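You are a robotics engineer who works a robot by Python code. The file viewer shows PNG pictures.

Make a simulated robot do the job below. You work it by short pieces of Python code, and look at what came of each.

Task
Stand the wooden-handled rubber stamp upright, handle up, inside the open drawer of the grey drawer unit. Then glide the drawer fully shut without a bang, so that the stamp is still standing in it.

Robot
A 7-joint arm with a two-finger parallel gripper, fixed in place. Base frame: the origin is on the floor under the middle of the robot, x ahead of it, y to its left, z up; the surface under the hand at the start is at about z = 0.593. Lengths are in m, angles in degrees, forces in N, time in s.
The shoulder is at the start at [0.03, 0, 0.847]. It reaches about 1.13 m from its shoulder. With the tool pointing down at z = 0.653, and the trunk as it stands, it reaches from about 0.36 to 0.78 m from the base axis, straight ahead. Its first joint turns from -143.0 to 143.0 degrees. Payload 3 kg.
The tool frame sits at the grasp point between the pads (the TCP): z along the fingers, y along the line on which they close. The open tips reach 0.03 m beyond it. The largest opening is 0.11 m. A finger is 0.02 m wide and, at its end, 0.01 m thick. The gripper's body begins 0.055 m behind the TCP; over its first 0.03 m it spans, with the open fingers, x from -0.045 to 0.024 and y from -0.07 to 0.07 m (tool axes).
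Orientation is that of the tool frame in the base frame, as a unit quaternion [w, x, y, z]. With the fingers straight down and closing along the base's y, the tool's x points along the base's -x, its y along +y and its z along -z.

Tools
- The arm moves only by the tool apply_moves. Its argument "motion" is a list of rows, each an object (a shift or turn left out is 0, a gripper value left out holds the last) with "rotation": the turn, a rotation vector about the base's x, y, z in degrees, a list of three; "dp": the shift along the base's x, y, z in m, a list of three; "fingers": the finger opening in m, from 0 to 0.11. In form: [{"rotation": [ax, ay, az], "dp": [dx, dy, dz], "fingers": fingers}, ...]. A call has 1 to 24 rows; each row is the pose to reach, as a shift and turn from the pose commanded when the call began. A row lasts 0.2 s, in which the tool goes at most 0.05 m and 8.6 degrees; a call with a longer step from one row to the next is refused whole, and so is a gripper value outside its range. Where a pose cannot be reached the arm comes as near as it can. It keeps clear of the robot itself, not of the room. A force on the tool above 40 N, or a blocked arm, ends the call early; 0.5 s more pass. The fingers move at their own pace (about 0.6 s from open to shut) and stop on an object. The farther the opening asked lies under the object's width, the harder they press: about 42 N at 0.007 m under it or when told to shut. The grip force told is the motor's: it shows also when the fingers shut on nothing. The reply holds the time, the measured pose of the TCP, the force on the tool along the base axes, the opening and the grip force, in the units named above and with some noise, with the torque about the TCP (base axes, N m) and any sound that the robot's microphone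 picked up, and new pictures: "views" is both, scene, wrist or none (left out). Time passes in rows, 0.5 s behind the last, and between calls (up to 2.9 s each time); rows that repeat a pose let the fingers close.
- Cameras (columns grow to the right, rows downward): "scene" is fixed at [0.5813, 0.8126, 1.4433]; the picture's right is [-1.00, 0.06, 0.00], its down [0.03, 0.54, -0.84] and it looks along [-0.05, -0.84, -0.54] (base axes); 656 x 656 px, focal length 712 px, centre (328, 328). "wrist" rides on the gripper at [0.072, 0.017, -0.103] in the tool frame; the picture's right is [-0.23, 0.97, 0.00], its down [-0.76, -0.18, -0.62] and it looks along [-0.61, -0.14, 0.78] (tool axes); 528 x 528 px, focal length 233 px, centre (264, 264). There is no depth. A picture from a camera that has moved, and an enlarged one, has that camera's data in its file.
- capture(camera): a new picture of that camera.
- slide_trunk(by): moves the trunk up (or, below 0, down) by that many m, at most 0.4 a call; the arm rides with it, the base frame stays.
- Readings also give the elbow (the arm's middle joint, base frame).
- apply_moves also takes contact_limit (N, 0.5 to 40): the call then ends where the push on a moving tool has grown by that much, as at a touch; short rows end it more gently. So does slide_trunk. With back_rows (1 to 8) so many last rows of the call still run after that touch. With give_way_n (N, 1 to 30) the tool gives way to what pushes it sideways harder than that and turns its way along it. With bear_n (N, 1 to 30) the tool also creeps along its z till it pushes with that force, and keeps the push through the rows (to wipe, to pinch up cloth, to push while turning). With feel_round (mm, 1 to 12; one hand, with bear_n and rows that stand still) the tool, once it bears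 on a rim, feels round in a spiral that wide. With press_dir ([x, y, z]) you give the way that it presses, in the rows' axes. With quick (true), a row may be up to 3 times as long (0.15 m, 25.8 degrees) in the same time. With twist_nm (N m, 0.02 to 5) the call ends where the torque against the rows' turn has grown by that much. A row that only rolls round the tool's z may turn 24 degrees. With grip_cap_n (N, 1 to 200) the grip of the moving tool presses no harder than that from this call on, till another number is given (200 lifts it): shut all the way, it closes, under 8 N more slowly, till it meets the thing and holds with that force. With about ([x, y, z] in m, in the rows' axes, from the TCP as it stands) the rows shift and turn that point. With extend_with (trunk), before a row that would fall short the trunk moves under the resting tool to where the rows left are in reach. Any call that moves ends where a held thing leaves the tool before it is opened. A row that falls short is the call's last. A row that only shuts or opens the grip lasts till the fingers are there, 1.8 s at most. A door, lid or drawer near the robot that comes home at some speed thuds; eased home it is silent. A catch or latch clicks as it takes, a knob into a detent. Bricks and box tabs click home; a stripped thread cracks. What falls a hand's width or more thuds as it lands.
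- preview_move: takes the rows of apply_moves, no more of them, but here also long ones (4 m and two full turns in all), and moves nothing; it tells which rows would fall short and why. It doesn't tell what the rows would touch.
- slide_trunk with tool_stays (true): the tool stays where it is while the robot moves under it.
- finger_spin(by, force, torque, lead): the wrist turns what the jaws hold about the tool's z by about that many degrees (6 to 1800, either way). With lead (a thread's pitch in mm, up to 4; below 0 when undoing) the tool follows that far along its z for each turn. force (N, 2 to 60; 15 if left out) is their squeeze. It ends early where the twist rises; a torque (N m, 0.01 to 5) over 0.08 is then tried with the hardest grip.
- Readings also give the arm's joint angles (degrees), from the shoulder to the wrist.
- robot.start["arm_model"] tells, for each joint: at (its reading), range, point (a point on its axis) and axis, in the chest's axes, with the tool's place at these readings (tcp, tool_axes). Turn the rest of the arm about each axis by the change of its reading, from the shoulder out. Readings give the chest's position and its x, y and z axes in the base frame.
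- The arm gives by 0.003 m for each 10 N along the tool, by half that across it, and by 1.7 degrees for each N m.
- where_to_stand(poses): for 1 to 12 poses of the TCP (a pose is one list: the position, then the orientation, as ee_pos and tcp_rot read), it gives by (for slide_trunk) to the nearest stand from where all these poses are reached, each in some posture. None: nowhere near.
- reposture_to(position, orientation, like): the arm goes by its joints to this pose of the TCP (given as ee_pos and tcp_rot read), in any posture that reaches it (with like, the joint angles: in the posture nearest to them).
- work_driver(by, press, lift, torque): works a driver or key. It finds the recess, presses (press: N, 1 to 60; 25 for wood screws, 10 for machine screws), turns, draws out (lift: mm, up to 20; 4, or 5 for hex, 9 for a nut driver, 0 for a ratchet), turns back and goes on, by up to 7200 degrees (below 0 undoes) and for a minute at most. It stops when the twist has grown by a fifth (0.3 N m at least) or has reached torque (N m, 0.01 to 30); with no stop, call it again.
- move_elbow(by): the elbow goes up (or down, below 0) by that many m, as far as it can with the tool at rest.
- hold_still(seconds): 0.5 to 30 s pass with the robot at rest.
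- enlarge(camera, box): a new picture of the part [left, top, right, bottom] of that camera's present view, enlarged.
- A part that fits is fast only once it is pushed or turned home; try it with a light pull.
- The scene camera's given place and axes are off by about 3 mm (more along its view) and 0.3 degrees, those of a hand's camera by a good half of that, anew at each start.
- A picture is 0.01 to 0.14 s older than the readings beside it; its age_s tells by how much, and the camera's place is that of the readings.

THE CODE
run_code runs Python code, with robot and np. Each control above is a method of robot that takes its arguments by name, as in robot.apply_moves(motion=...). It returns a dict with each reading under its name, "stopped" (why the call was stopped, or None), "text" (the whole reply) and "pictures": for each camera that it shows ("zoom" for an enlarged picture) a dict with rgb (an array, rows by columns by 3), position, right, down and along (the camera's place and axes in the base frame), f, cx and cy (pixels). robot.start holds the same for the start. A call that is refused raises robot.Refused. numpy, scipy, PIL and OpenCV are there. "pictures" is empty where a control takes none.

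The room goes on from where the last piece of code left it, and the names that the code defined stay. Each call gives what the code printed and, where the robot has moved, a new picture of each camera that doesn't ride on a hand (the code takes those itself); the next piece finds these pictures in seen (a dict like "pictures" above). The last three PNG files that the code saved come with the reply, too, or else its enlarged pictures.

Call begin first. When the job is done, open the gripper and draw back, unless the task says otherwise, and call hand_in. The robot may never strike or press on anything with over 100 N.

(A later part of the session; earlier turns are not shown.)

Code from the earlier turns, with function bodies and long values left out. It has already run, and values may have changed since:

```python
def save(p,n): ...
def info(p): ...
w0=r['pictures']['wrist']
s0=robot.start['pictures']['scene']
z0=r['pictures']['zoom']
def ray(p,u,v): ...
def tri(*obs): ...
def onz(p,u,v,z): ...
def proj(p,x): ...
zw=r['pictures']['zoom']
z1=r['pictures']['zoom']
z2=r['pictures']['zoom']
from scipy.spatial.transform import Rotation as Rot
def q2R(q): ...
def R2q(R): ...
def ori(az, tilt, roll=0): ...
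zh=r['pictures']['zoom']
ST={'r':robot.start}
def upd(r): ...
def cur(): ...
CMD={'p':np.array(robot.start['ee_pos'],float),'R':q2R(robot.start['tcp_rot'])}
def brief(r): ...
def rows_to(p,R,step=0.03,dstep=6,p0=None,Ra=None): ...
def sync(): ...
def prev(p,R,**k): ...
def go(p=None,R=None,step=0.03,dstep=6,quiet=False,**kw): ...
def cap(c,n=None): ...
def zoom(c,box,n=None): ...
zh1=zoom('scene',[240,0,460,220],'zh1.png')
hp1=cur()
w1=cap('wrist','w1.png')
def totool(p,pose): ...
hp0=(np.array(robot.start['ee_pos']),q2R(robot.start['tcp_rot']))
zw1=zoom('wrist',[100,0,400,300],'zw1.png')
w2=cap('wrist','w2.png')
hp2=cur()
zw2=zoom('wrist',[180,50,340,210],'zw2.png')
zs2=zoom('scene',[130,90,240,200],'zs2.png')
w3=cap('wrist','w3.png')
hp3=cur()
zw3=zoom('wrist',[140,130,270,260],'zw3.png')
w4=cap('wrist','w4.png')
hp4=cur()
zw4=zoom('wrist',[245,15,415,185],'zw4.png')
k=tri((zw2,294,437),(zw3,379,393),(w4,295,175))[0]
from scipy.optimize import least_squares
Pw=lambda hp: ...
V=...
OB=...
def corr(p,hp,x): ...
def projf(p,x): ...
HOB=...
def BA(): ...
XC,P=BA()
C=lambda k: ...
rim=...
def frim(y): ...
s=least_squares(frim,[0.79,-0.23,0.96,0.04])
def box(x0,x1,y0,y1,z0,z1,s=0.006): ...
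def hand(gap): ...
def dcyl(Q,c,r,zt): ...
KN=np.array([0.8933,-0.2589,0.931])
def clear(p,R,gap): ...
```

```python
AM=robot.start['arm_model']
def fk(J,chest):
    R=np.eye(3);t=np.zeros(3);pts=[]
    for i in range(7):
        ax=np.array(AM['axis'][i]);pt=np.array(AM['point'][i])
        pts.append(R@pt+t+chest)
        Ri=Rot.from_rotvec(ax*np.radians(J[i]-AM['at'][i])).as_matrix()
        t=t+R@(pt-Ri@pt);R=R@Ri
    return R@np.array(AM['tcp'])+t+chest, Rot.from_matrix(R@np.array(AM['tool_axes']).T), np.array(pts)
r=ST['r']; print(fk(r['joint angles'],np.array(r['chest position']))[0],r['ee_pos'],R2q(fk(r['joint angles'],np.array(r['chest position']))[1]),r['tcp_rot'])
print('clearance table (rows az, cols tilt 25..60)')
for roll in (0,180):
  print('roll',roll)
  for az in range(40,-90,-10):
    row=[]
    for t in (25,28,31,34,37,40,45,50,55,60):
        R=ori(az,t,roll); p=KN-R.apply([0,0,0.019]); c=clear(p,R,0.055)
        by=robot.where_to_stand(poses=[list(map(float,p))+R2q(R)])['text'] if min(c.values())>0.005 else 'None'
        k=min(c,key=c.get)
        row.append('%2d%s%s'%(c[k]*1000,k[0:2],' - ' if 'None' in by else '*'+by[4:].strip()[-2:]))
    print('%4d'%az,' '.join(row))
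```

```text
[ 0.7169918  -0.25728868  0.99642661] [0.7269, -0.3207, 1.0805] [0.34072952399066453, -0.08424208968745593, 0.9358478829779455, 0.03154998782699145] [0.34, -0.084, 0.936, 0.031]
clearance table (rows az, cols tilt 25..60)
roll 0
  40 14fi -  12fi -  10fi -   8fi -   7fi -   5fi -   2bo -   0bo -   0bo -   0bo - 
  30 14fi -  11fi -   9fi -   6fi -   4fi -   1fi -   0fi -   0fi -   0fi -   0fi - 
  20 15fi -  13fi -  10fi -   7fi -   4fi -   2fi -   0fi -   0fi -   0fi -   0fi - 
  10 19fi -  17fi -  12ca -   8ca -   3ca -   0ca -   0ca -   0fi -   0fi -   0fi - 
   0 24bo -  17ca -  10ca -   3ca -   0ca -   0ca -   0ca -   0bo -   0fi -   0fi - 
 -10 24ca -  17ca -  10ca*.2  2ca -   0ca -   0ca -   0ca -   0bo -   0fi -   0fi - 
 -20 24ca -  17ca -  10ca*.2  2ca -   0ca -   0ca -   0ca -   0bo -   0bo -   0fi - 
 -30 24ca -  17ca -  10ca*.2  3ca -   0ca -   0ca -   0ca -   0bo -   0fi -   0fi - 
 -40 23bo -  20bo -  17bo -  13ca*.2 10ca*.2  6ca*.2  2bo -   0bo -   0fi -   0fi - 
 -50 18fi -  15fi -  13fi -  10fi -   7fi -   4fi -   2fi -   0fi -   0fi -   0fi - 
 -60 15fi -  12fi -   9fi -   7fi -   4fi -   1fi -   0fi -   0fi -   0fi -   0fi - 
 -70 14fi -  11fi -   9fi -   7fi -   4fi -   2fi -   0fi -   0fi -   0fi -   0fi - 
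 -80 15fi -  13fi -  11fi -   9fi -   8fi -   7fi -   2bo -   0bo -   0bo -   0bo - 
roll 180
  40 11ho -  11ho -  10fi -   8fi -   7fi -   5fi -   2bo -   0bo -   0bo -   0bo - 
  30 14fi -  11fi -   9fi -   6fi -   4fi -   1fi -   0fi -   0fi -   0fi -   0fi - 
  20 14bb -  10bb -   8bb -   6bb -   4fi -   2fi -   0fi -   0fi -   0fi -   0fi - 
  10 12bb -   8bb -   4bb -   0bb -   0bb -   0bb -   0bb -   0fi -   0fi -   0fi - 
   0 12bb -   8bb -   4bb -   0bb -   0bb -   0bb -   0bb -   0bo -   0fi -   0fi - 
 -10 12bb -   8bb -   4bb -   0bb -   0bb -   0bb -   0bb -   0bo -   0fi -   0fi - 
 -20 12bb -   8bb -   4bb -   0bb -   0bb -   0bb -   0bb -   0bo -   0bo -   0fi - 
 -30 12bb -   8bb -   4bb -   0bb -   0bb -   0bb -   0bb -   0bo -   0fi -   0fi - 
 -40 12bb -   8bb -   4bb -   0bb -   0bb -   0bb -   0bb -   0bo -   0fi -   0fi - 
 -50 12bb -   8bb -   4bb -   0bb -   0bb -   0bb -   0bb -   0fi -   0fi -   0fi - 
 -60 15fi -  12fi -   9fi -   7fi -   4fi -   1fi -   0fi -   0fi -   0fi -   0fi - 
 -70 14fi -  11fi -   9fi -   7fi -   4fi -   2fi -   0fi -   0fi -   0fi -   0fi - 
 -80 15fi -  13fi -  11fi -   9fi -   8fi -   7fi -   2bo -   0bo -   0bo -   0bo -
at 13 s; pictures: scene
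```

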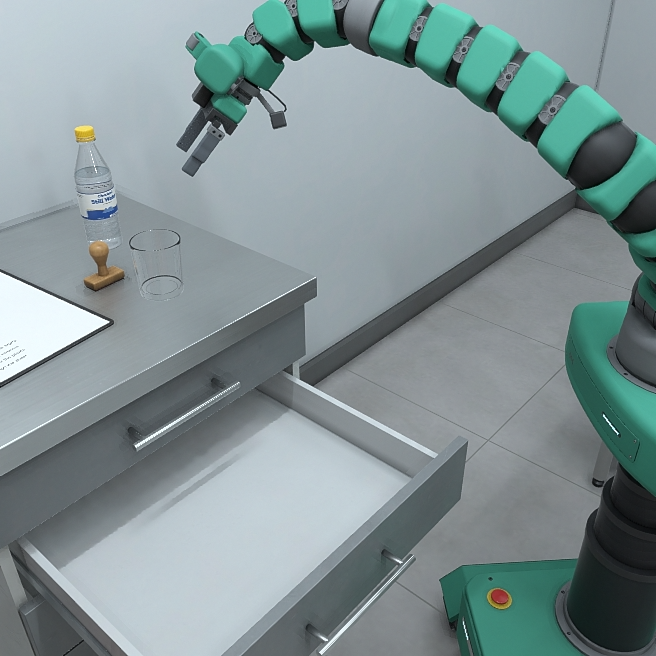

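```python
_hand=hand
def hand(gap):
    H=_hand(gap)
    A=np.array([[-0.23,0.97,0],[-0.76,-0.18,-0.62],[-0.61,-0.14,0.78]])
    H['cam']=np.vstack([np.array([0.072,0.017,-0.103])+box(-.015,.015,-.014,.014,-.027,.002)@A,box(.03,.065,0,.025,-.135,-.113)])
    return H
r=go([0.74,-0.20,1.10],ori(-30,35,0))
r=upd(robot.slide_trunk(by=0.2,tool_stays=True)); brief(r)
for az in (-20,-30,-35,-40):
  for t in (28,30,32,34):
    R=ori(az,t,0); p=KN-R.apply([0,0,0.017]); c=clear(p,R,0.055)
    print(az,t,min(c.values()),min(c,key=c.get),prev(p,R)[:130])
```

```text
t 15.1 stopped None pos [ 0.7376 -0.2011  1.1   ] z [ 0.494 -0.292 -0.819] y [ 0.502  0.865 -0.006] F [0.3, -0.8, 0.3] T [0.01, 0.01, 0.0] gap 0.1099 0.0 
  J [3.9, 12.4, 5.5, 13.2, -22.3, 19.0, 23.7] elbow [0.3894, -0.0811, 1.3311] trunk [-0.225, 0.265]
  | joints allow a turn about the tool's z of: [150.0, -190.0]
t 18.6 stopped None pos [ 0.7378 -0.2006  1.1001] z [ 0.497 -0.29  -0.818] y [ 0.498  0.867 -0.005] F [-0.7, 0.4, 0.2] T [0.0, -0.01, -0.02] gap 0.1099 0.1 
  J [9.6, 14.9, 2.3, 19.7, -30.8, 8.4, 40.5] elbow [0.4324, -0.0901, 1.44] trunk [-0.425, 0.065]
-20 28 0.021 body would fall short: row 8 (row 8: the arm can't take that pose from this posture; short by 0.007 m and 0.0 degrees; no clear posture
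-20 30 0.018 body every row is in reach
-20 32 0.016 body every row is in reach
-20 34 0.012 cam every row is in reach
-30 28 0.02 body would fall short: row 8 (row 8: the arm can't take that pose from this posture; short by 0.012 m and 0.0 degrees; no clear posture
-30 30 0.017 body every row is in reach
-30 32 0.015 body every row is in reach
-30 34 0.012 cam every row is in reach
-35 28 0.019 body would fall short: row 8 (row 8: the arm can't take that pose from this posture; short by 0.015 m and 1.0 degrees; no clear posture
-35 30 0.017 body would fall short: row 8 (row 8: the arm can't take that pose from this posture; short by 0.007 m and 0.0 degrees; no clear posture
-35 32 0.015 body every row is in reach
-35 34 0.013 body every row is in reach
-40 28 0.019 body would fall short: row 8 (row 8: the arm can't take that pose from this posture; short by 0.019 m and 1.0 degrees; no clear posture
-40 30 0.017 body would fall short: row 8 (row 8: the arm can't take that pose from this posture; short by 0.013 m and 1.0 degrees; no clear posture
-40 32 0.015 body would fall short: row 8 (row 8: the arm can't take that pose from this posture; short by 0.005 m and 0.0 degrees; no clear posture
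-40 34 0.013 body every row is in reach
at 19 s; pictures: scene
```

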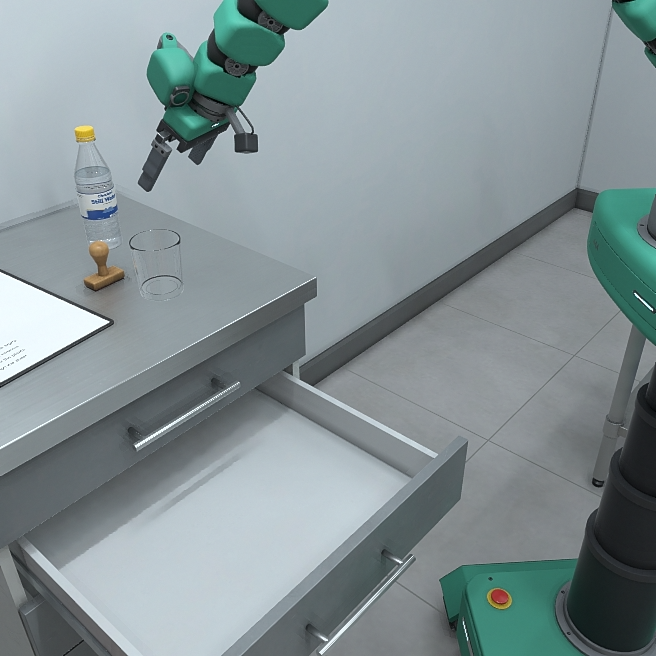

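```python
RG=ori(-22,31,0); PG=KN-RG.apply([0,0,0.016])
for s in (0,0.02,0.04,0.07): print(s,clear(PG-RG.apply([0,0,s]),RG,0.06))
def grip(g,n=4,**kw):
    r=upd(robot.apply_moves(motion=[{'fingers':g}]*n,**kw)); return r
grip(0.06)
pre=PG-RG.apply([0,0,0.07])
print(prev(pre,RG),'|',prev(PG,RG))
r=go(pre+[0,0,0.05],RG,step=0.02,quiet=True)
r=go(pre,RG,step=0.012)
w5=cap('wrist','w5.png'); hp5=cur()
zs5=zoom('scene',[50,140,230,320],'zs5.png')
print(projf(corr(w5,hp5,XC),KN))
```

```text
0 {'fing': 0.028, 'body': 0.016, 'bb': 0.062, 'cam': 0.018, 'hous': 0.062, 'wrist': 0.046}
0.02 {'fing': 0.03, 'body': 0.032, 'bb': 0.067, 'cam': 0.035, 'hous': 0.076, 'wrist': 0.063}
0.04 {'fing': 0.031, 'body': 0.049, 'bb': 0.077, 'cam': 0.052, 'hous': 0.092, 'wrist': 0.08}
0.07 {'fing': 0.031, 'body': 0.075, 'bb': 0.098, 'cam': 0.08, 'hous': 0.118, 'wrist': 0.106}
every row is in reach | every row is in reach
t 23.7 stopped None pos [ 0.8506 -0.2403  1.0046] z [ 0.474 -0.192 -0.86 ] y [ 0.373  0.928 -0.001] F [0.0, 0.3, -0.6] T [0.02, 0.02, -0.01] gap 0.0599 0.0 
  J [1.2, 25.8, 9.9, 6.0, -6.0, 15.7, 3.1] elbow [0.5219, -0.1175, 1.2857] trunk [-0.425, 0.065]
  | joints allow a turn about the tool's z of: [170.0, -190.0]
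[266.57156523 192.94775175]
at 24 s; pictures: scene, w5.png, zs5.png
```

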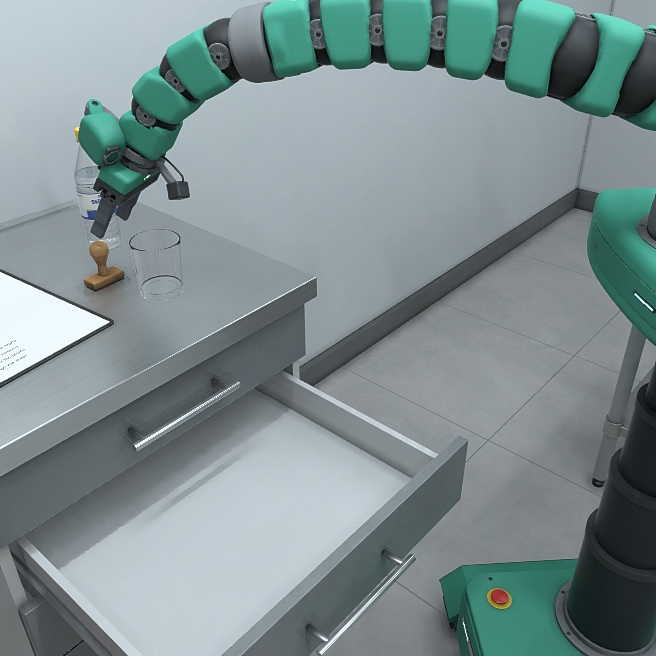

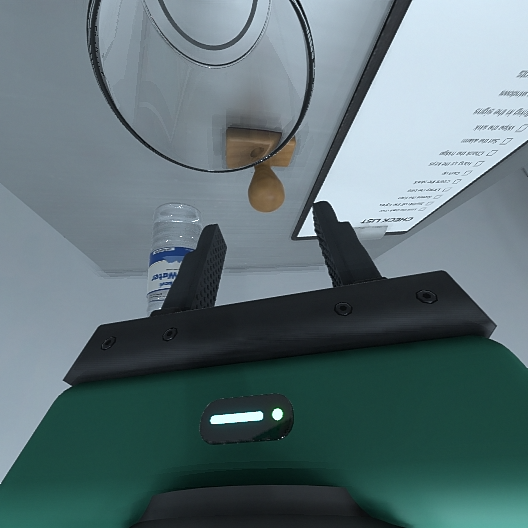

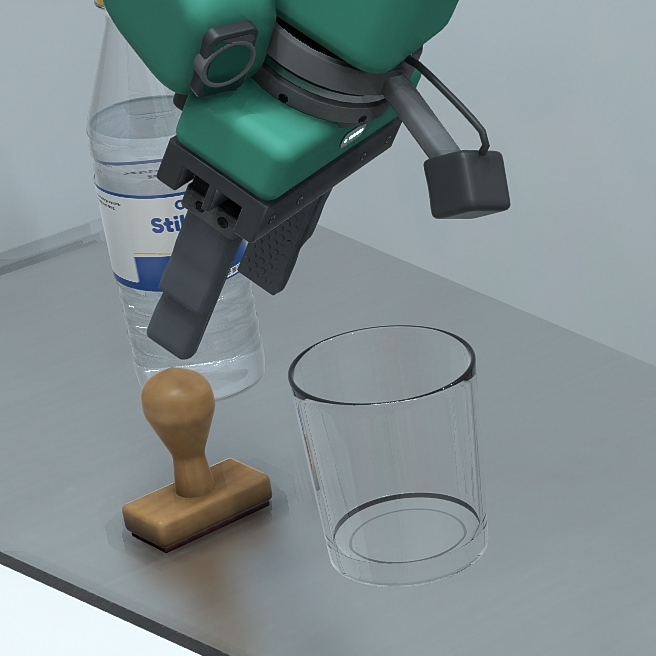

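```python
cs=corr(zs5,None,XC)
a=onz(cs,165,553,0.867); b=onz(cs,271,506,0.867); c=onz(cs,127,532,0.867)
print(a,b,c,np.linalg.norm(b-a),np.linalg.norm(c-a),np.degrees(np.arctan2(*(a-b)[1::-1])))
c3=C('zw3'); a=onz(c3,292,265,0.867); b=onz(c3,417,233,0.867); print(a,b,np.linalg.norm(b-a),np.degrees(np.arctan2(*(b-a)[1::-1])))
r=go(PG-RG.apply([0,0,0.02]),RG,step=0.008,contact_limit=4)
w6=cap('wrist','w6.png'); hp6=cur()
zs6=zoom('scene',[50,140,230,320],'zs6.png')
print(projf(corr(w6,hp6,XC),KN))
```

```text
[ 0.906 -0.235  0.867] [ 0.8657 -0.2763  0.867 ] [ 0.9277 -0.2563  0.867 ] 0.057704245944297725 0.030406907110062952 45.702119013415604
[ 0.8678 -0.2755  0.867 ] [ 0.9064 -0.2335  0.867 ] 0.057043492179213555 47.41551146481294
t 26.4 stopped None pos [ 0.8727 -0.2512  0.9612] z [ 0.472 -0.191 -0.861] y [ 0.373  0.928 -0.002] F [-0.8, 0.1, -0.4] T [-0.01, 0.01, 0.01] gap 0.0599 0.0 
  J [3.8, 30.2, 8.2, 1.0, -1.0, 18.2, 2.2] elbow [0.543, -0.1229, 1.215] trunk [-0.425, 0.065]
  | joints allow a turn about the tool's z of: [170.0, -180.0]
[269.71185728 221.37517795]
at 26 s; pictures: scene, w6.png, zs6.png
```

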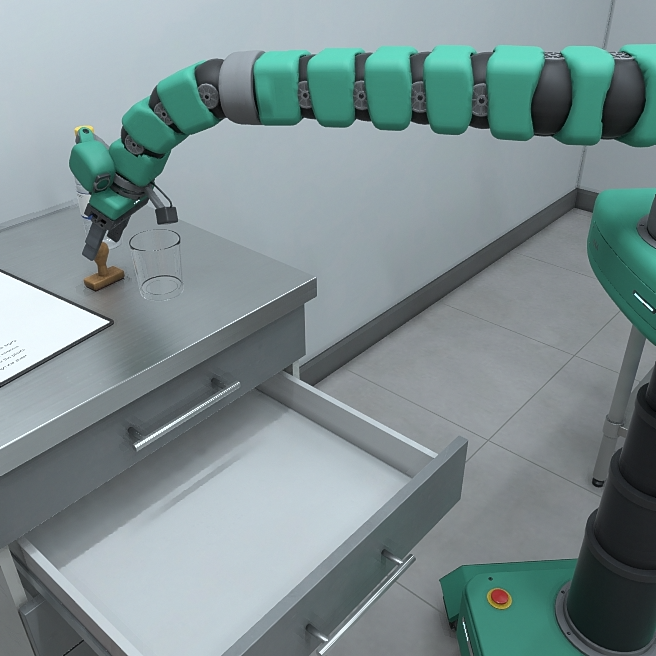

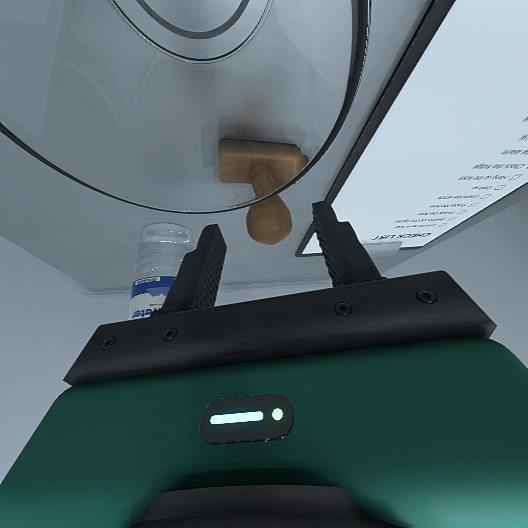

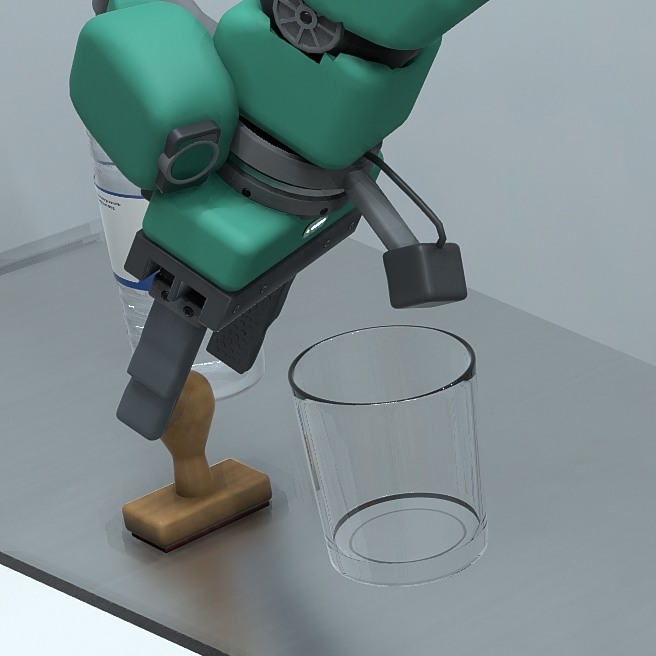

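```python
print(tri((corr(w6,hp6,XC),269,221),(corr(w5,hp5,XC),266,194),(corr(zs5,None,XC),177,401),(C('zw3'),379,393),(C('zw4'),155,497)))
err=CMD['p']-cur()[0]; print(err)
print(prev(PG+err*0.7,RG))
r=go(PG+err*0.7,RG,step=0.005,contact_limit=3)
p,R=cur(); print('knob in tool',R.inv().apply(KN-p), clear(p,R,0.06))
w7=cap('wrist','w7.png'); hp7=cur()
zs7=zoom('scene',[50,140,230,320],'zs7.png')
```

```text
(array([ 0.8935, -0.259 ,  0.931 ]), [0.0006, 0.0009, 0.0005, 0.0006, 0.0008])
[ 0.00340874 -0.00075428  0.00065802]
every row is in reach
t 28.1 stopped None pos [ 0.8858 -0.2569  0.9462] z [ 0.472 -0.191 -0.861] y [ 0.373  0.928 -0.002] F [-0.6, -0.3, 0.4] T [0.01, -0.03, 0.0] gap 0.0599 0.1 
  J [10.8, 32.9, 3.5, -3.8, -1.5, 21.9, 4.8] elbow [0.5458, -0.1382, 1.163] trunk [-0.425, 0.065]
  | joints allow a turn about the tool's z of: [160.0, -180.0]
knob in tool [0.00110838 0.00096943 0.01700358] {'fing': 0.03, 'body': 0.018, 'bb': 0.063, 'cam': 0.02, 'hous': 0.064, 'wrist': 0.048}
at 28 s; pictures: scene, w7.png, zs7.png
```

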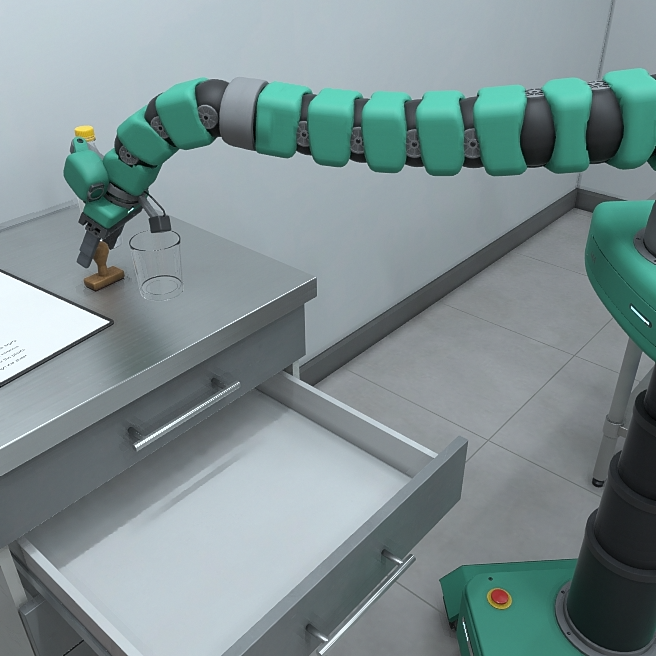

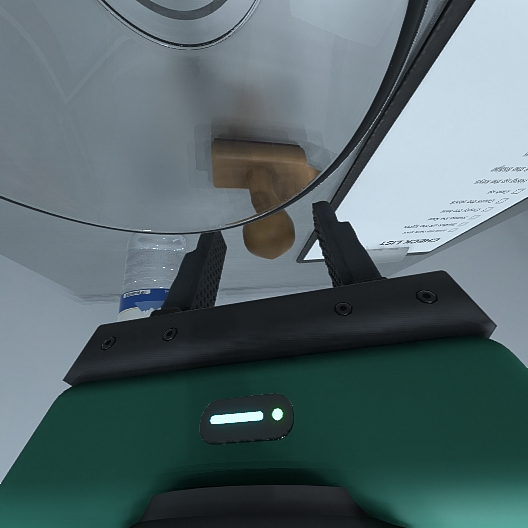

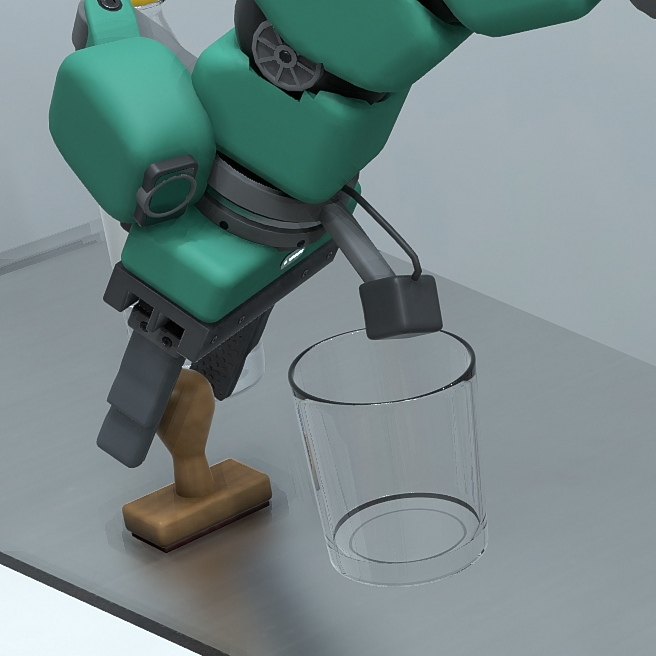

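```python
r=grip(0.0,n=8,grip_cap_n=20); brief(r)
w8=cap('wrist','w8.png'); hp8=cur()
zs8=zoom('scene',[50,190,170,310],'zs8.png')
```

```text
t 31.6 stopped None pos [ 0.886  -0.2566  0.9466] z [ 0.479 -0.192 -0.856] y [ 0.371  0.929 -0.001] F [0.4, 0.2, 1.5] T [-0.03, -0.01, 0.05] gap 0.0297 19.2 
  J [9.7, 32.6, 4.2, -3.2, -1.1, 21.4, 4.3] elbow [0.5435, -0.1374, 1.1675] trunk [-0.404, 0.086]
  | mean force: [-0.01, -0.05, 0.67]
  | joints allow a turn about the tool's z of: [160.0, -180.0]
at 32 s; pictures: scene, w8.png, zs8.png
```

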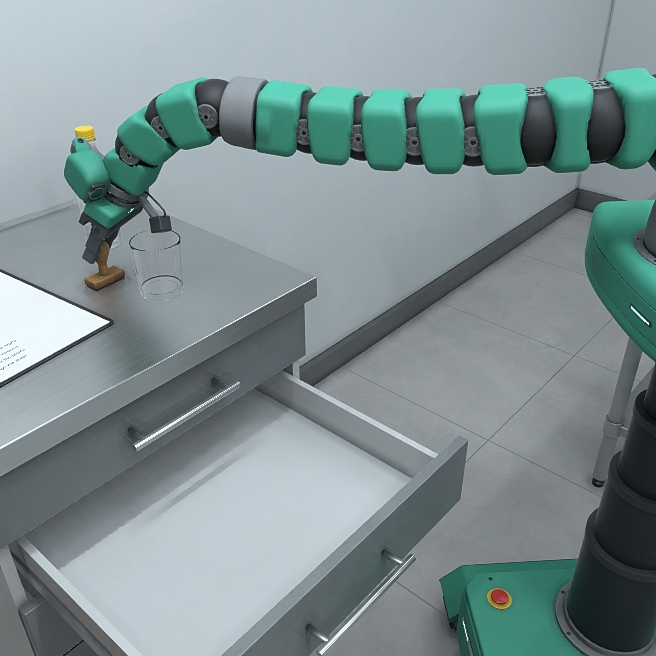

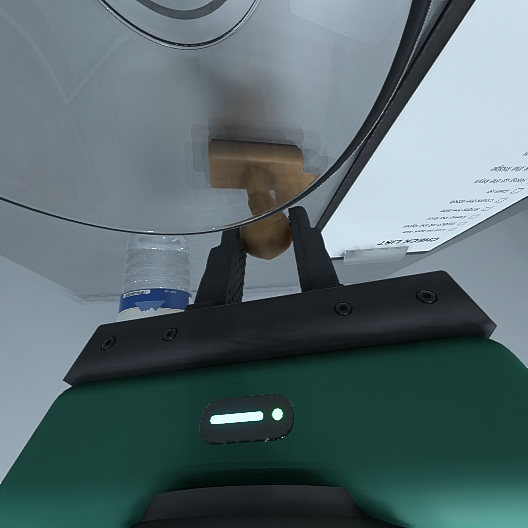

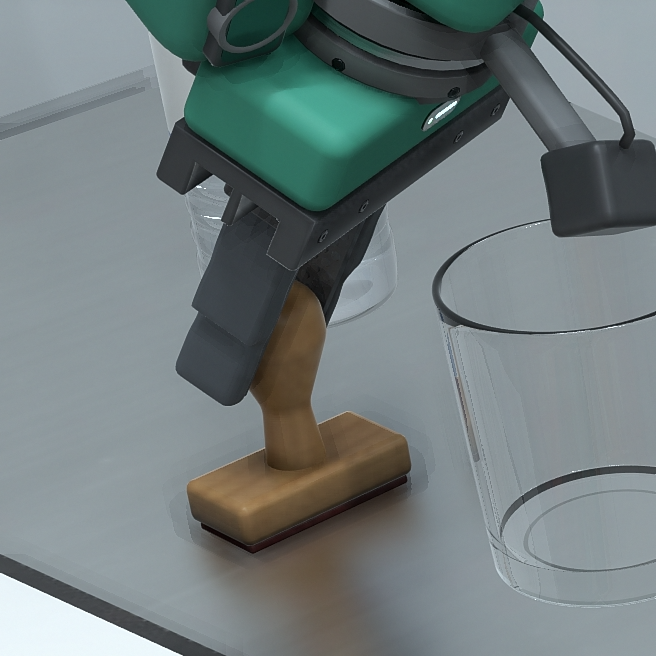

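```python
p1=CMD['p']+np.array([-0.002,0.002,0.03]); p2=CMD['p']+np.array([-0.015,0.025,0.14])
print(prev(p1,RG,step=0.01),'|',prev(p2,RG,step=0.015))
t=prev(p1,RG,step=0.01)
if 'every' in t:
    r=go(p1,RG,step=0.006)
    if not r['stopped'] and 'every' in prev(p2,RG,step=0.015): r=go(p2,RG,step=0.012)
w9=cap('wrist','w9.png'); hp9=cur()
zs9=zoom('scene',[20,120,220,320],'zs9.png')
```

```text
every row is in reach | every row is in reach
t 33.3 stopped None pos [ 0.8838 -0.255   0.9759] z [ 0.477 -0.192 -0.857] y [ 0.371  0.928 -0.001] F [-0.6, 0.5, -0.8] T [0.0, 0.02, -0.01] gap 0.0297 18.8 
  J [8.8, 30.8, 4.7, -1.5, -1.7, 21.0, 4.1] elbow [0.5416, -0.1326, 1.2001] trunk [-0.404, 0.086]
  | joints allow a turn about the tool's z of: [170.0, -180.0]
t 35.7 stopped None pos [ 0.8704 -0.2316  1.0862] z [ 0.477 -0.192 -0.857] y [ 0.371  0.928 -0.001] F [-0.4, 0.9, 0.1] T [0.04, 0.01, -0.02] gap 0.0297 19.3 
  J [6.7, 26.0, 5.0, 1.1, -4.9, 22.2, 5.5] elbow [0.5261, -0.1158, 1.2991] trunk [-0.404, 0.086]
  | joints allow a turn about the tool's z of: [170.0, -180.0]
at 36 s; pictures: scene, w9.png, zs9.png
```

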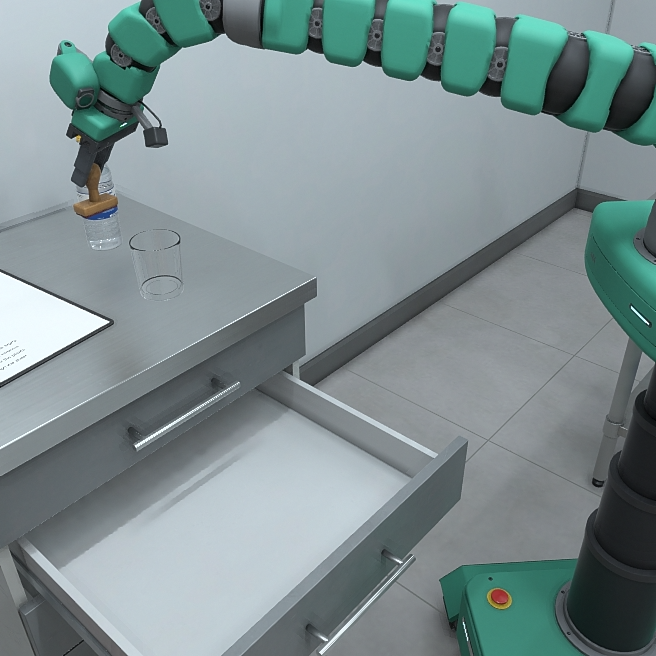

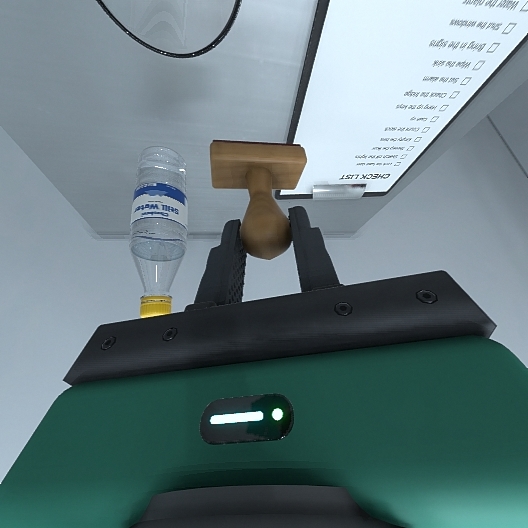

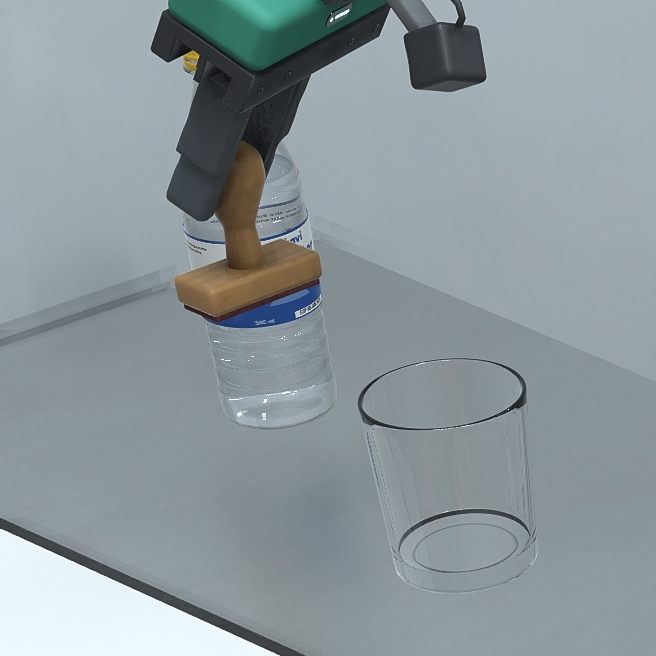

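```python
c1=C('z1');c2=C('z2');c0=C('s0');cw1=C('zw1');cw=C('zw')
a=onz(c1,254,60,0.867);b=onz(c2,0,201,0.867); print('top edge',a,b,np.degrees(np.arctan2(*(b-a)[1::-1])))
a=onz(cw1,150,0,0.867);b=onz(cw1,0,510,0.867); print('top edge w',a,b,np.degrees(np.arctan2(*(b-a)[1::-1])))
AZ=45.3
E=np.array([np.cos(np.radians(AZ)),np.sin(np.radians(AZ)),0]); N=np.array([-E[1],E[0],0]); O=np.array([0.5398,-0.2557,0])
def D(p): p=np.array(p); return np.array([(p-O)@E,(p-O)@N,p[2]]).round(4)
def W(e,n,z): return O+e*E+n*N+np.array([0,0,z])
for k in P: print(k,D(P[k]))
print('side top front',tri((c1,520,448),(cw1,420,260),(cw,221,17)), D(tri((c1,520,448),(cw1,420,260),(cw,221,17))[0]))
print('floor corner',tri((c1,464,497),(cw1,396,256)))
for z in (0.593,):
    print('floor R',D(onz(c1,464,497,z)),D(onz(c1,120,303,z)),'w1',D(onz(cw1,396,256,z)),D(onz(cw1,229,486,z)),D(onz(cw1,108,433,z)))
for z in (0.65,0.66,0.67): print('sides',z,D(onz(c1,515,452,z)),D(onz(c1,180,266,z)),D(onz(c2,45,395,z)),D(onz(c2,305,656,z)),D(onz(cw1,228,515,z)))
print('front top',[D(onz(c,u,v,0.689)) for c,u,v in((c1,586,416),(c1,567,407),(c1,298,655),(c1,335,655),(cw,519,281),(cw1,459,249),(cw1,232,528))])
def onn(p,u,v,n):
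    o,d=ray(p,u,v); return D(o+d*((n-(o-O)@N)/(d@N)))
for n in (-0.01,-0.015,-0.02): print('upper front',n,onn(c1,231,230,n),onn(c1,229,117,n),onn(c2,0,420,n),onn(c2,44,555,n))
for az in (66,50,30,0,-22):
    print(az,[robot.where_to_stand(poses=[list(map(float,W(0.28,0.16,z)))+R2q(ori(az,31,0))])['text'] for z in (0.67,0.8,1.0)])
print(W(0.28,0.16,0.67))
```

```text
top edge [ 0.5397 -0.2549  0.867 ] [0.9404 0.1427 0.867 ] 44.77750717311964
top edge w [ 0.5436 -0.247   0.867 ] [0.8943 0.0904 0.867 ] 43.89269148141722
knob [ 0.2463 -0.2535  0.9313]
cap [ 0.1598 -0.3768  1.0779]
paper [ 0.3172 -0.1416  0.8725]
uh1 [0.1983 0.0107 0.7592]
uh2 [0.3987 0.0109 0.7602]
lh1 [0.2026 0.3593 0.6227]
lh2 [0.3841 0.3498 0.6477]
fc_out [0.0032 0.3221 0.6887]
fc_in [0.0054 0.2868 0.6777]
corner [-0.     -0.      0.8667]
ring [ 0.2002 -0.1583  0.8752]
side top front (array([ 0.3545, -0.02  ,  0.6679]), [0.0074, 0.0037, 0.0038]) [0.0372 0.2975 0.6679]
floor corner (array([ 0.3857, -0.0201,  0.6232]), [0.0147, 0.0147])
floor R [0.045  0.2495 0.593 ] [ 0.0459 -0.1272  0.593 ] w1 [0.0508 0.296  0.593 ] [0.5523 0.2882 0.593 ] [0.552  0.0422 0.593 ]
sides 0.65 [0.0322 0.2825 0.65  ] [ 0.025  -0.0689  0.65  ] [ 0.5555 -0.0755  0.65  ] [0.5564 0.2062 0.65  ] [0.5724 0.3033 0.65  ]
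sides 0.66 [0.0417 0.2881 0.66  ] [ 0.0346 -0.059   0.66  ] [ 0.5584 -0.0654  0.66  ] [0.5592 0.2127 0.66  ] [0.5627 0.2998 0.66  ]
sides 0.67 [0.0512 0.2936 0.67  ] [ 0.0441 -0.0492  0.67  ] [ 0.5614 -0.0555  0.67  ] [0.5622 0.2192 0.67  ] [0.553  0.2962 0.67  ]
front top [array([0.0044, 0.3219, 0.689 ]), array([0.005 , 0.3062, 0.689 ]), array([0.304, 0.304, 0.689]), array([0.2894, 0.321 , 0.689 ]), array([0.6006, 0.3099, 0.689 ]), array([0.0023, 0.3236, 0.689 ]), array([0.5615, 0.3112, 0.689 ])]
upper front -0.01 [ 0.0213 -0.01    0.7125] [ 0.0195 -0.01    0.8201] [ 0.6024 -0.01    0.7182] [ 0.6063 -0.01    0.5962]
upper front -0.015 [ 0.0161 -0.015   0.7075] [ 0.0143 -0.015   0.8158] [ 0.6012 -0.015   0.7132] [ 0.6051 -0.015   0.5903]
upper front -0.02 [ 0.0108 -0.02    0.7024] [ 0.009  -0.02    0.8115] [ 0.5999 -0.02    0.7082] [ 0.6038 -0.02    0.5845]
66 ['by: 0.0', 'by: 0.0', 'by: 0.0']
50 ['by: 0.0', 'by: 0.0', 'by: 0.0']
30 ['by: 0.0', 'by: 0.0', 'by: 0.0']
0 ['by: 0.0', 'by: 0.0', 'by: 0.0']
-22 ['by: 0.0', 'by: 0.0', 'by: 0.0']
[0.6230226  0.05586701 0.67      ]
at 36 s; pictures: scene
```

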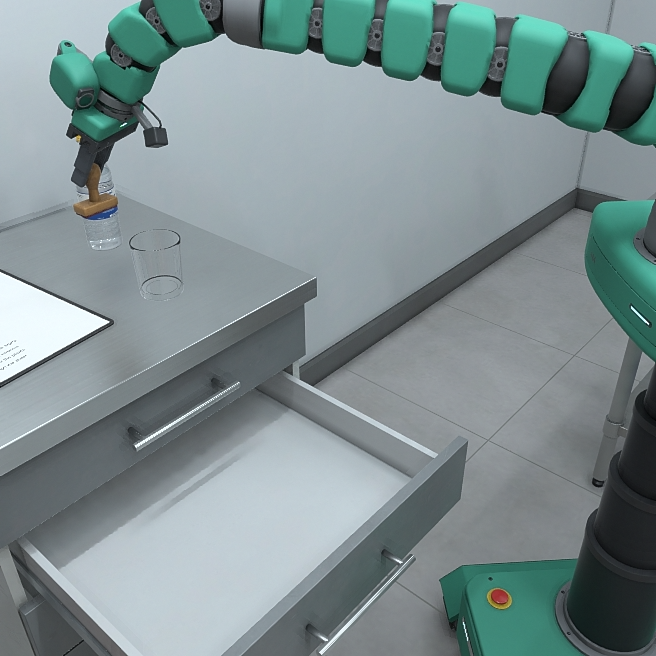

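```python
RP=ori(40,31,0)
KT=hp8[1].inv().apply(KN-hp8[0]); print(KT)
pp=W(0.30,0.18,0)-RP.apply(KT)*[1,1,0]
pa=np.array([0.74,-0.08,1.086]); Ra=ori(-5,31,0)
pb=np.array([pp[0],pp[1],1.0])
print(prev(pa,Ra))
r=go(pa,Ra,step=0.02,dstep=4)
t=prev(pb,RP); print(t)
if 'every' in t: r=go(pb,RP,step=0.02,dstep=4)
print(prev([pp[0],pp[1],0.665],RP))
w10=cap('wrist','w10.png'); hp10=cur()
```

```text
[0.00151696 0.00058628 0.01730015]
every row is in reach
t 38.4 stopped None pos [ 0.7375 -0.0809  1.0863] z [ 0.513 -0.045 -0.857] y [ 0.085  0.996 -0.001] F [0.0, 0.0, 0.0] T [-0.02, 0.01, 0.04] gap 0.0297 19.0 
  J [2.9, 13.8, 3.7, 20.4, -8.0, 8.6, 1.8] elbow [0.4246, -0.0555, 1.4328] trunk [-0.404, 0.086]
  | joints allow a turn about the tool's z of: [190.0, -180.0]
every row is in reach
t 41.3 stopped None pos [0.614  0.0787 0.9993] z [ 0.398  0.328 -0.857] y [-0.64   0.769 -0.002] F [-0.3, -0.4, -0.5] T [0.0, 0.03, -0.03] gap 0.0297 19.1 
  J [-10.4, 11.6, 19.5, 27.6, -25.3, 3.7, -35.0] elbow [0.3904, -0.0778, 1.3877] trunk [-0.404, 0.086]
  | joints allow a turn about the tool's z of: [280.0, -160.0]
every row is in reach
at 41 s; pictures: scene, w10.png
```

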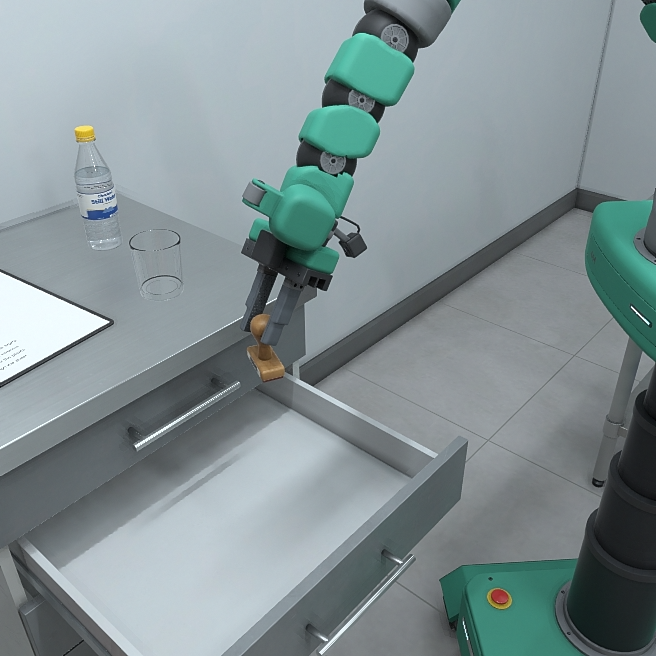

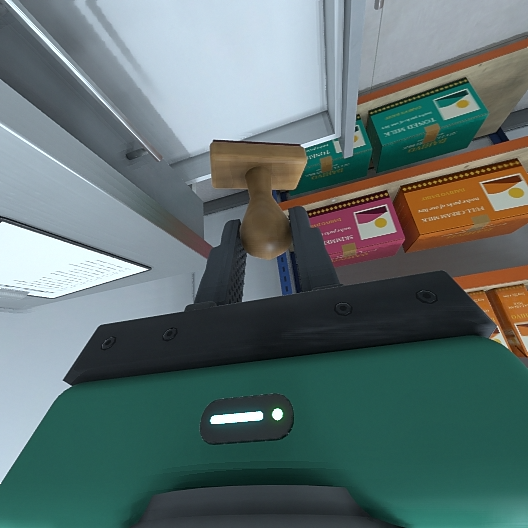

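```python
r=go([pp[0],pp[1],0.86],RP,step=0.02)
print(D(r['elbow']))
w11=cap('wrist'); hp11=cur()
r=go([pp[0],pp[1],0.75],RP,step=0.015)
print(D(r['elbow']))
w12=cap('wrist','w12.png'); hp12=cur()
zs12=zoom('scene',[170,370,370,570],'zs12.png')
```

```text
t 43.3 stopped None pos [0.6147 0.0807 0.8616] z [ 0.398  0.328 -0.857] y [-0.64   0.769 -0.002] F [-0.6, -0.4, -0.8] T [0.01, 0.0, 0.03] gap 0.0297 18.8 
  J [-15.6, 17.3, 25.8, 26.5, -30.8, -0.4, -40.9] elbow [0.4294, -0.0806, 1.2709] trunk [-0.404, 0.086]
  | joints allow a turn about the tool's z of: [360.0, -230.0]
[0.0468 0.2016 1.2709]
t 45.7 stopped None pos [0.6144 0.0799 0.7504] z [ 0.397  0.331 -0.856] y [-0.642  0.767 -0.001] F [0.5, -0.3, -0.7] T [0.02, -0.02, 0.01] gap 0.0297 18.8 
  J [-33.6, 22.5, 36.7, 21.4, 60.7, 3.5, -139.5] elbow [0.4294, -0.0409, 1.1683] trunk [-0.404, 0.086]
  | joints allow a turn about the tool's z of: [350.0, -30.0]
[0.075  0.2296 1.1683]
at 46 s; pictures: scene, w12.png, zs12.png
```

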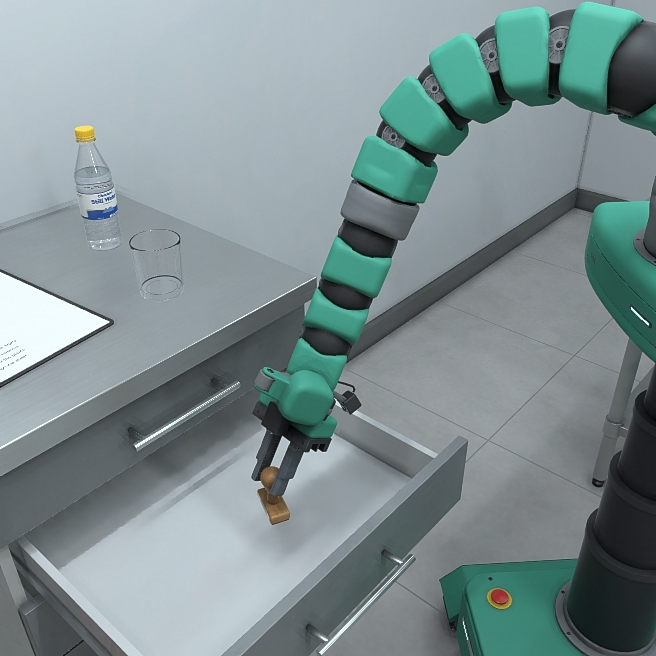

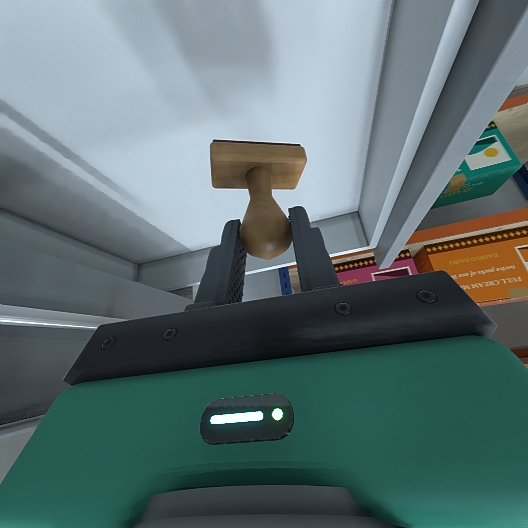

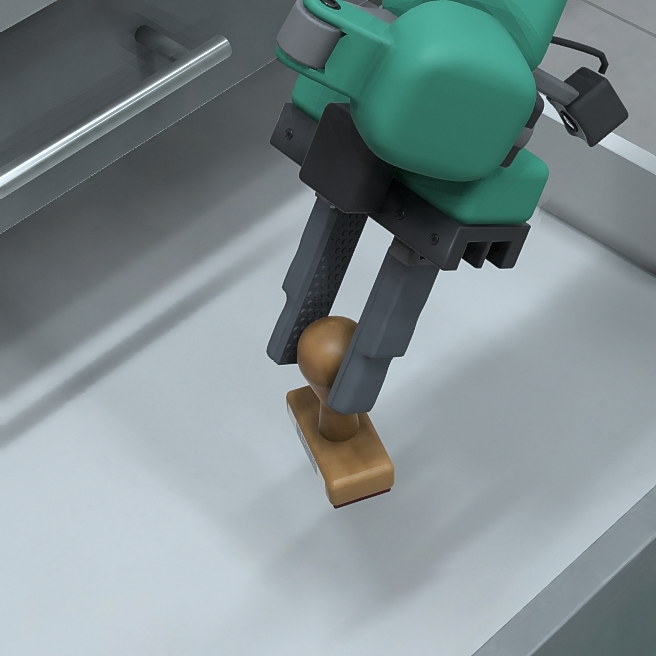

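```python
r=upd(robot.slide_trunk(by=-0.15,tool_stays=True)); brief(r)
print(D(r['elbow']))
print('floor corner',tri((corr(w12,hp12,XC),359,211),(corr(w10,hp10,XC),329,111),(cw1,229,486)))
print(prev([pp[0],pp[1],0.66],RP,step=0.01))
```

```text
t 49.1 stopped None pos [0.6156 0.0801 0.7513] z [ 0.396  0.33  -0.857] y [-0.641  0.767 -0.001] F [0.6, -1.2, -1.0] T [0.01, -0.03, 0.02] gap 0.0297 19.0 
  J [-14.7, 16.8, 24.7, 26.7, 63.9, 0.0, -134.1] elbow [0.4294, -0.0762, 1.1598] trunk [-0.281, 0.209]
  | out of reach, approached as far as the arm can: row 1
[0.0499 0.2047 1.1598]
floor corner (array([0.7246, 0.3421, 0.5945]), [0.001, 0.0031, 0.0031])
every row is in reach
at 49 s; pictures: scene
```

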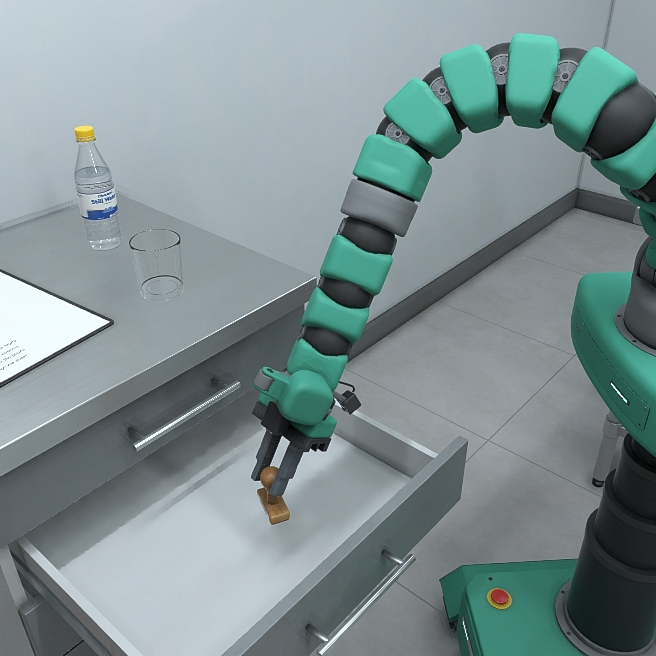

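```python
sync(); 
r=go([pp[0],pp[1],0.686],RP,step=0.006,contact_limit=5)
r=upd(robot.hold_still(seconds=1.0)); brief(r)
if not r['stopped']:
    r=go([pp[0],pp[1],0.667],RP,step=0.001,contact_limit=2.0)
    r=upd(robot.hold_still(seconds=1.0)); brief(r)
w13=cap('wrist','w13.png'); hp13=cur()
zs13=zoom('scene',[220,470,330,580],'zs13.png')
```

```text
t 52.3 stopped None pos [0.6174 0.0787 0.6869] z [ 0.398  0.328 -0.857] y [-0.64   0.769 -0.002] F [0.5, -0.3, -0.4] T [-0.01, 0.03, 0.01] gap 0.0297 18.7 
  J [-24.1, 19.5, 32.4, 24.1, 57.9, 0.9, -136.5] elbow [0.4307, -0.0691, 1.0958] trunk [-0.281, 0.209]
  | joints allow a turn about the tool's z of: [350.0, -100.0]
t 53.3 stopped None pos [0.6177 0.0785 0.6864] z [ 0.396  0.33  -0.857] y [-0.641  0.767 -0.001] F [0.1, 0.5, -1.2] T [-0.01, -0.02, 0.03] gap 0.0297 18.5 
  J [-24.1, 19.6, 32.4, 24.1, 57.9, 0.9, -136.4] elbow [0.4307, -0.0691, 1.0958] trunk [-0.281, 0.209]
  | mean force: [-0.13, -0.03, -0.46]
!! off 0.0009027143825178443 0.2679293831129281
t 57.9 stopped stopped in row 20: the force on the tool changed by as much as was asked; the commanded pose now lies on the row's line, as far along as the tool got pos [0.6179 0.0785 0.6677] z [ 0.398  0.328 -0.857] y [-0.64   0.769 -0.002] F [0.6, 0.1, 2.0] T [0.0, -0.05, -0.02] gap 0.0297 19.3 
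  J [-27.1, 20.3, 34.3, 23.3, 56.9, 1.5, -136.8] elbow [0.4266, -0.0612, 1.0824] trunk [-0.281, 0.209]
  | joints allow a turn about the tool's z of: [350.0, -60.0]
  | stopped in row 20: the force on the tool changed by as much as was asked; the commanded pose now lies on the row's line, as far along as the tool got
t 58.9 stopped None pos [0.6179 0.0785 0.6677] z [ 0.398  0.328 -0.857] y [-0.64   0.769 -0.002] F [-0.4, -0.7, 2.4] T [-0.02, -0.04, -0.01] gap 0.0297 18.0 
  J [-27.1, 20.3, 34.3, 23.3, 56.9, 1.5, -136.9] elbow [0.4323, -0.0635, 1.0833] trunk [-0.281, 0.209]
  | mean force: [0.17, -0.11, 2.79]
at 59 s; pictures: scene, w13.png, zs13.png
```

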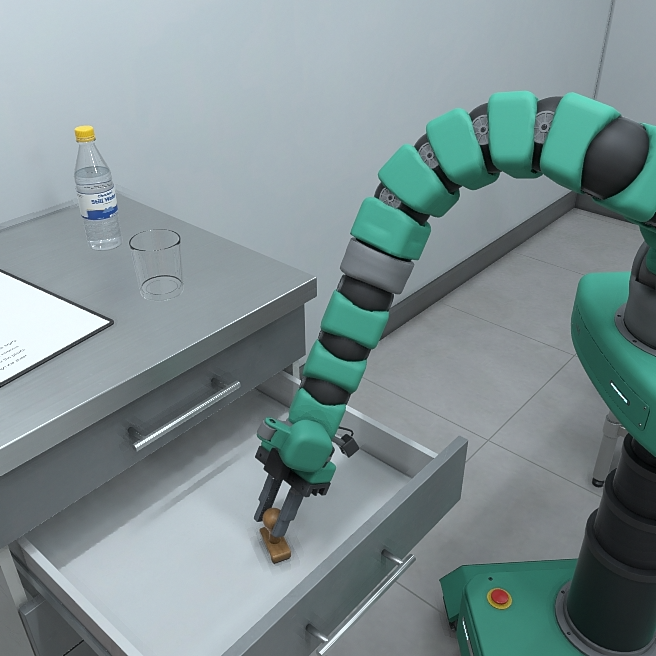

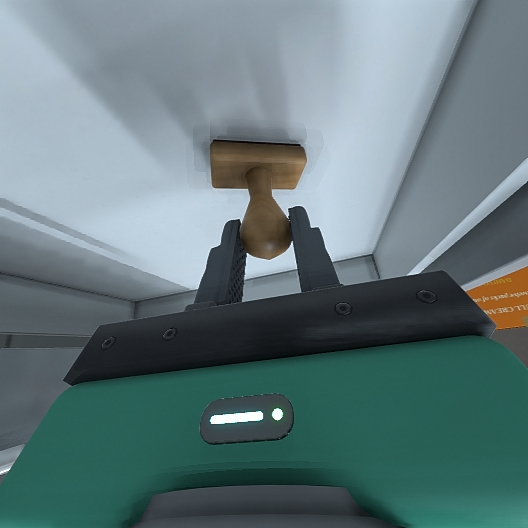

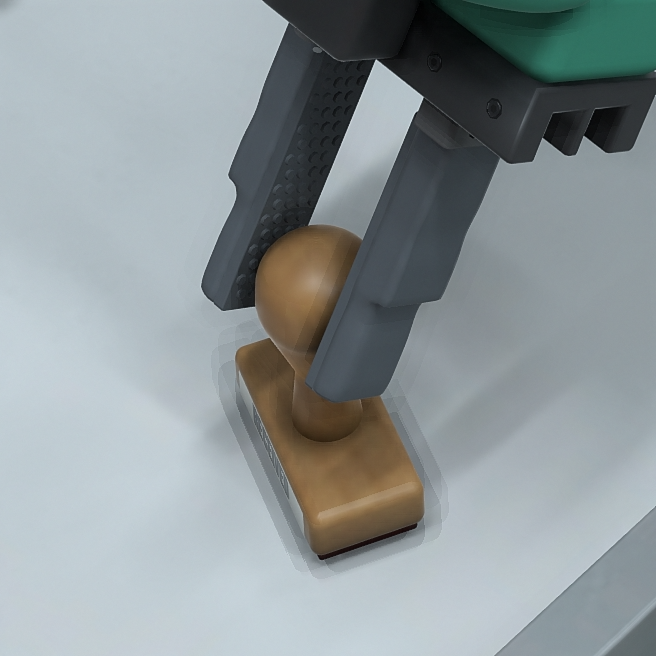

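```python
r=upd(robot.apply_moves(motion=[{'fingers':g,'dp':[0,0,0.0005]} for g in (0.034,0.034,0.034,0.04,0.05,0.06,0.07,0.07)])); brief(r)
sync()
w14=cap('wrist','w14.png')
if r['finger_gap']>0.06:
    r=go(CMD['p']-RP.apply([0,0,0.04])+[0,0,0.02],RP,step=0.008,quiet=True)
    r=go(CMD['p']+[0,0,0.09],RP,step=0.02)
w15=cap('wrist','w15.png'); hp15=cur()
zs15=zoom('scene',[220,470,330,580],'zs15.png')
```

```text
t 61.1 stopped None pos [0.6181 0.0792 0.6689] z [ 0.394  0.332 -0.857] y [-0.644  0.765  0.001] F [0.0, -0.3, -0.6] T [0.0, 0.04, 0.01] gap 0.0698 0.0 
  J [-26.7, 20.4, 33.8, 23.3, 57.1, 1.5, -136.3] elbow [0.4318, -0.0636, 1.0823] trunk [-0.281, 0.209]
  | mean force: [0.12, 0.04, 0.05]
  | joints allow a turn about the tool's z of: [350.0, -70.0]
t 64.6 stopped None pos [0.602  0.0637 0.8132] z [ 0.396  0.332 -0.856] y [-0.642  0.767  0.001] F [-0.1, 0.0, 0.2] T [-0.03, 0.03, -0.05] gap 0.0698 0.0 
  J [-5.4, 14.1, 16.0, 28.7, 62.8, 1.3, -122.9] elbow [0.4107, -0.0789, 1.2265] trunk [-0.281, 0.209]
  | joints allow a turn about the tool's z of: [310.0, -170.0]
at 65 s; pictures: scene, w14.png, w15.png, zs15.png
```

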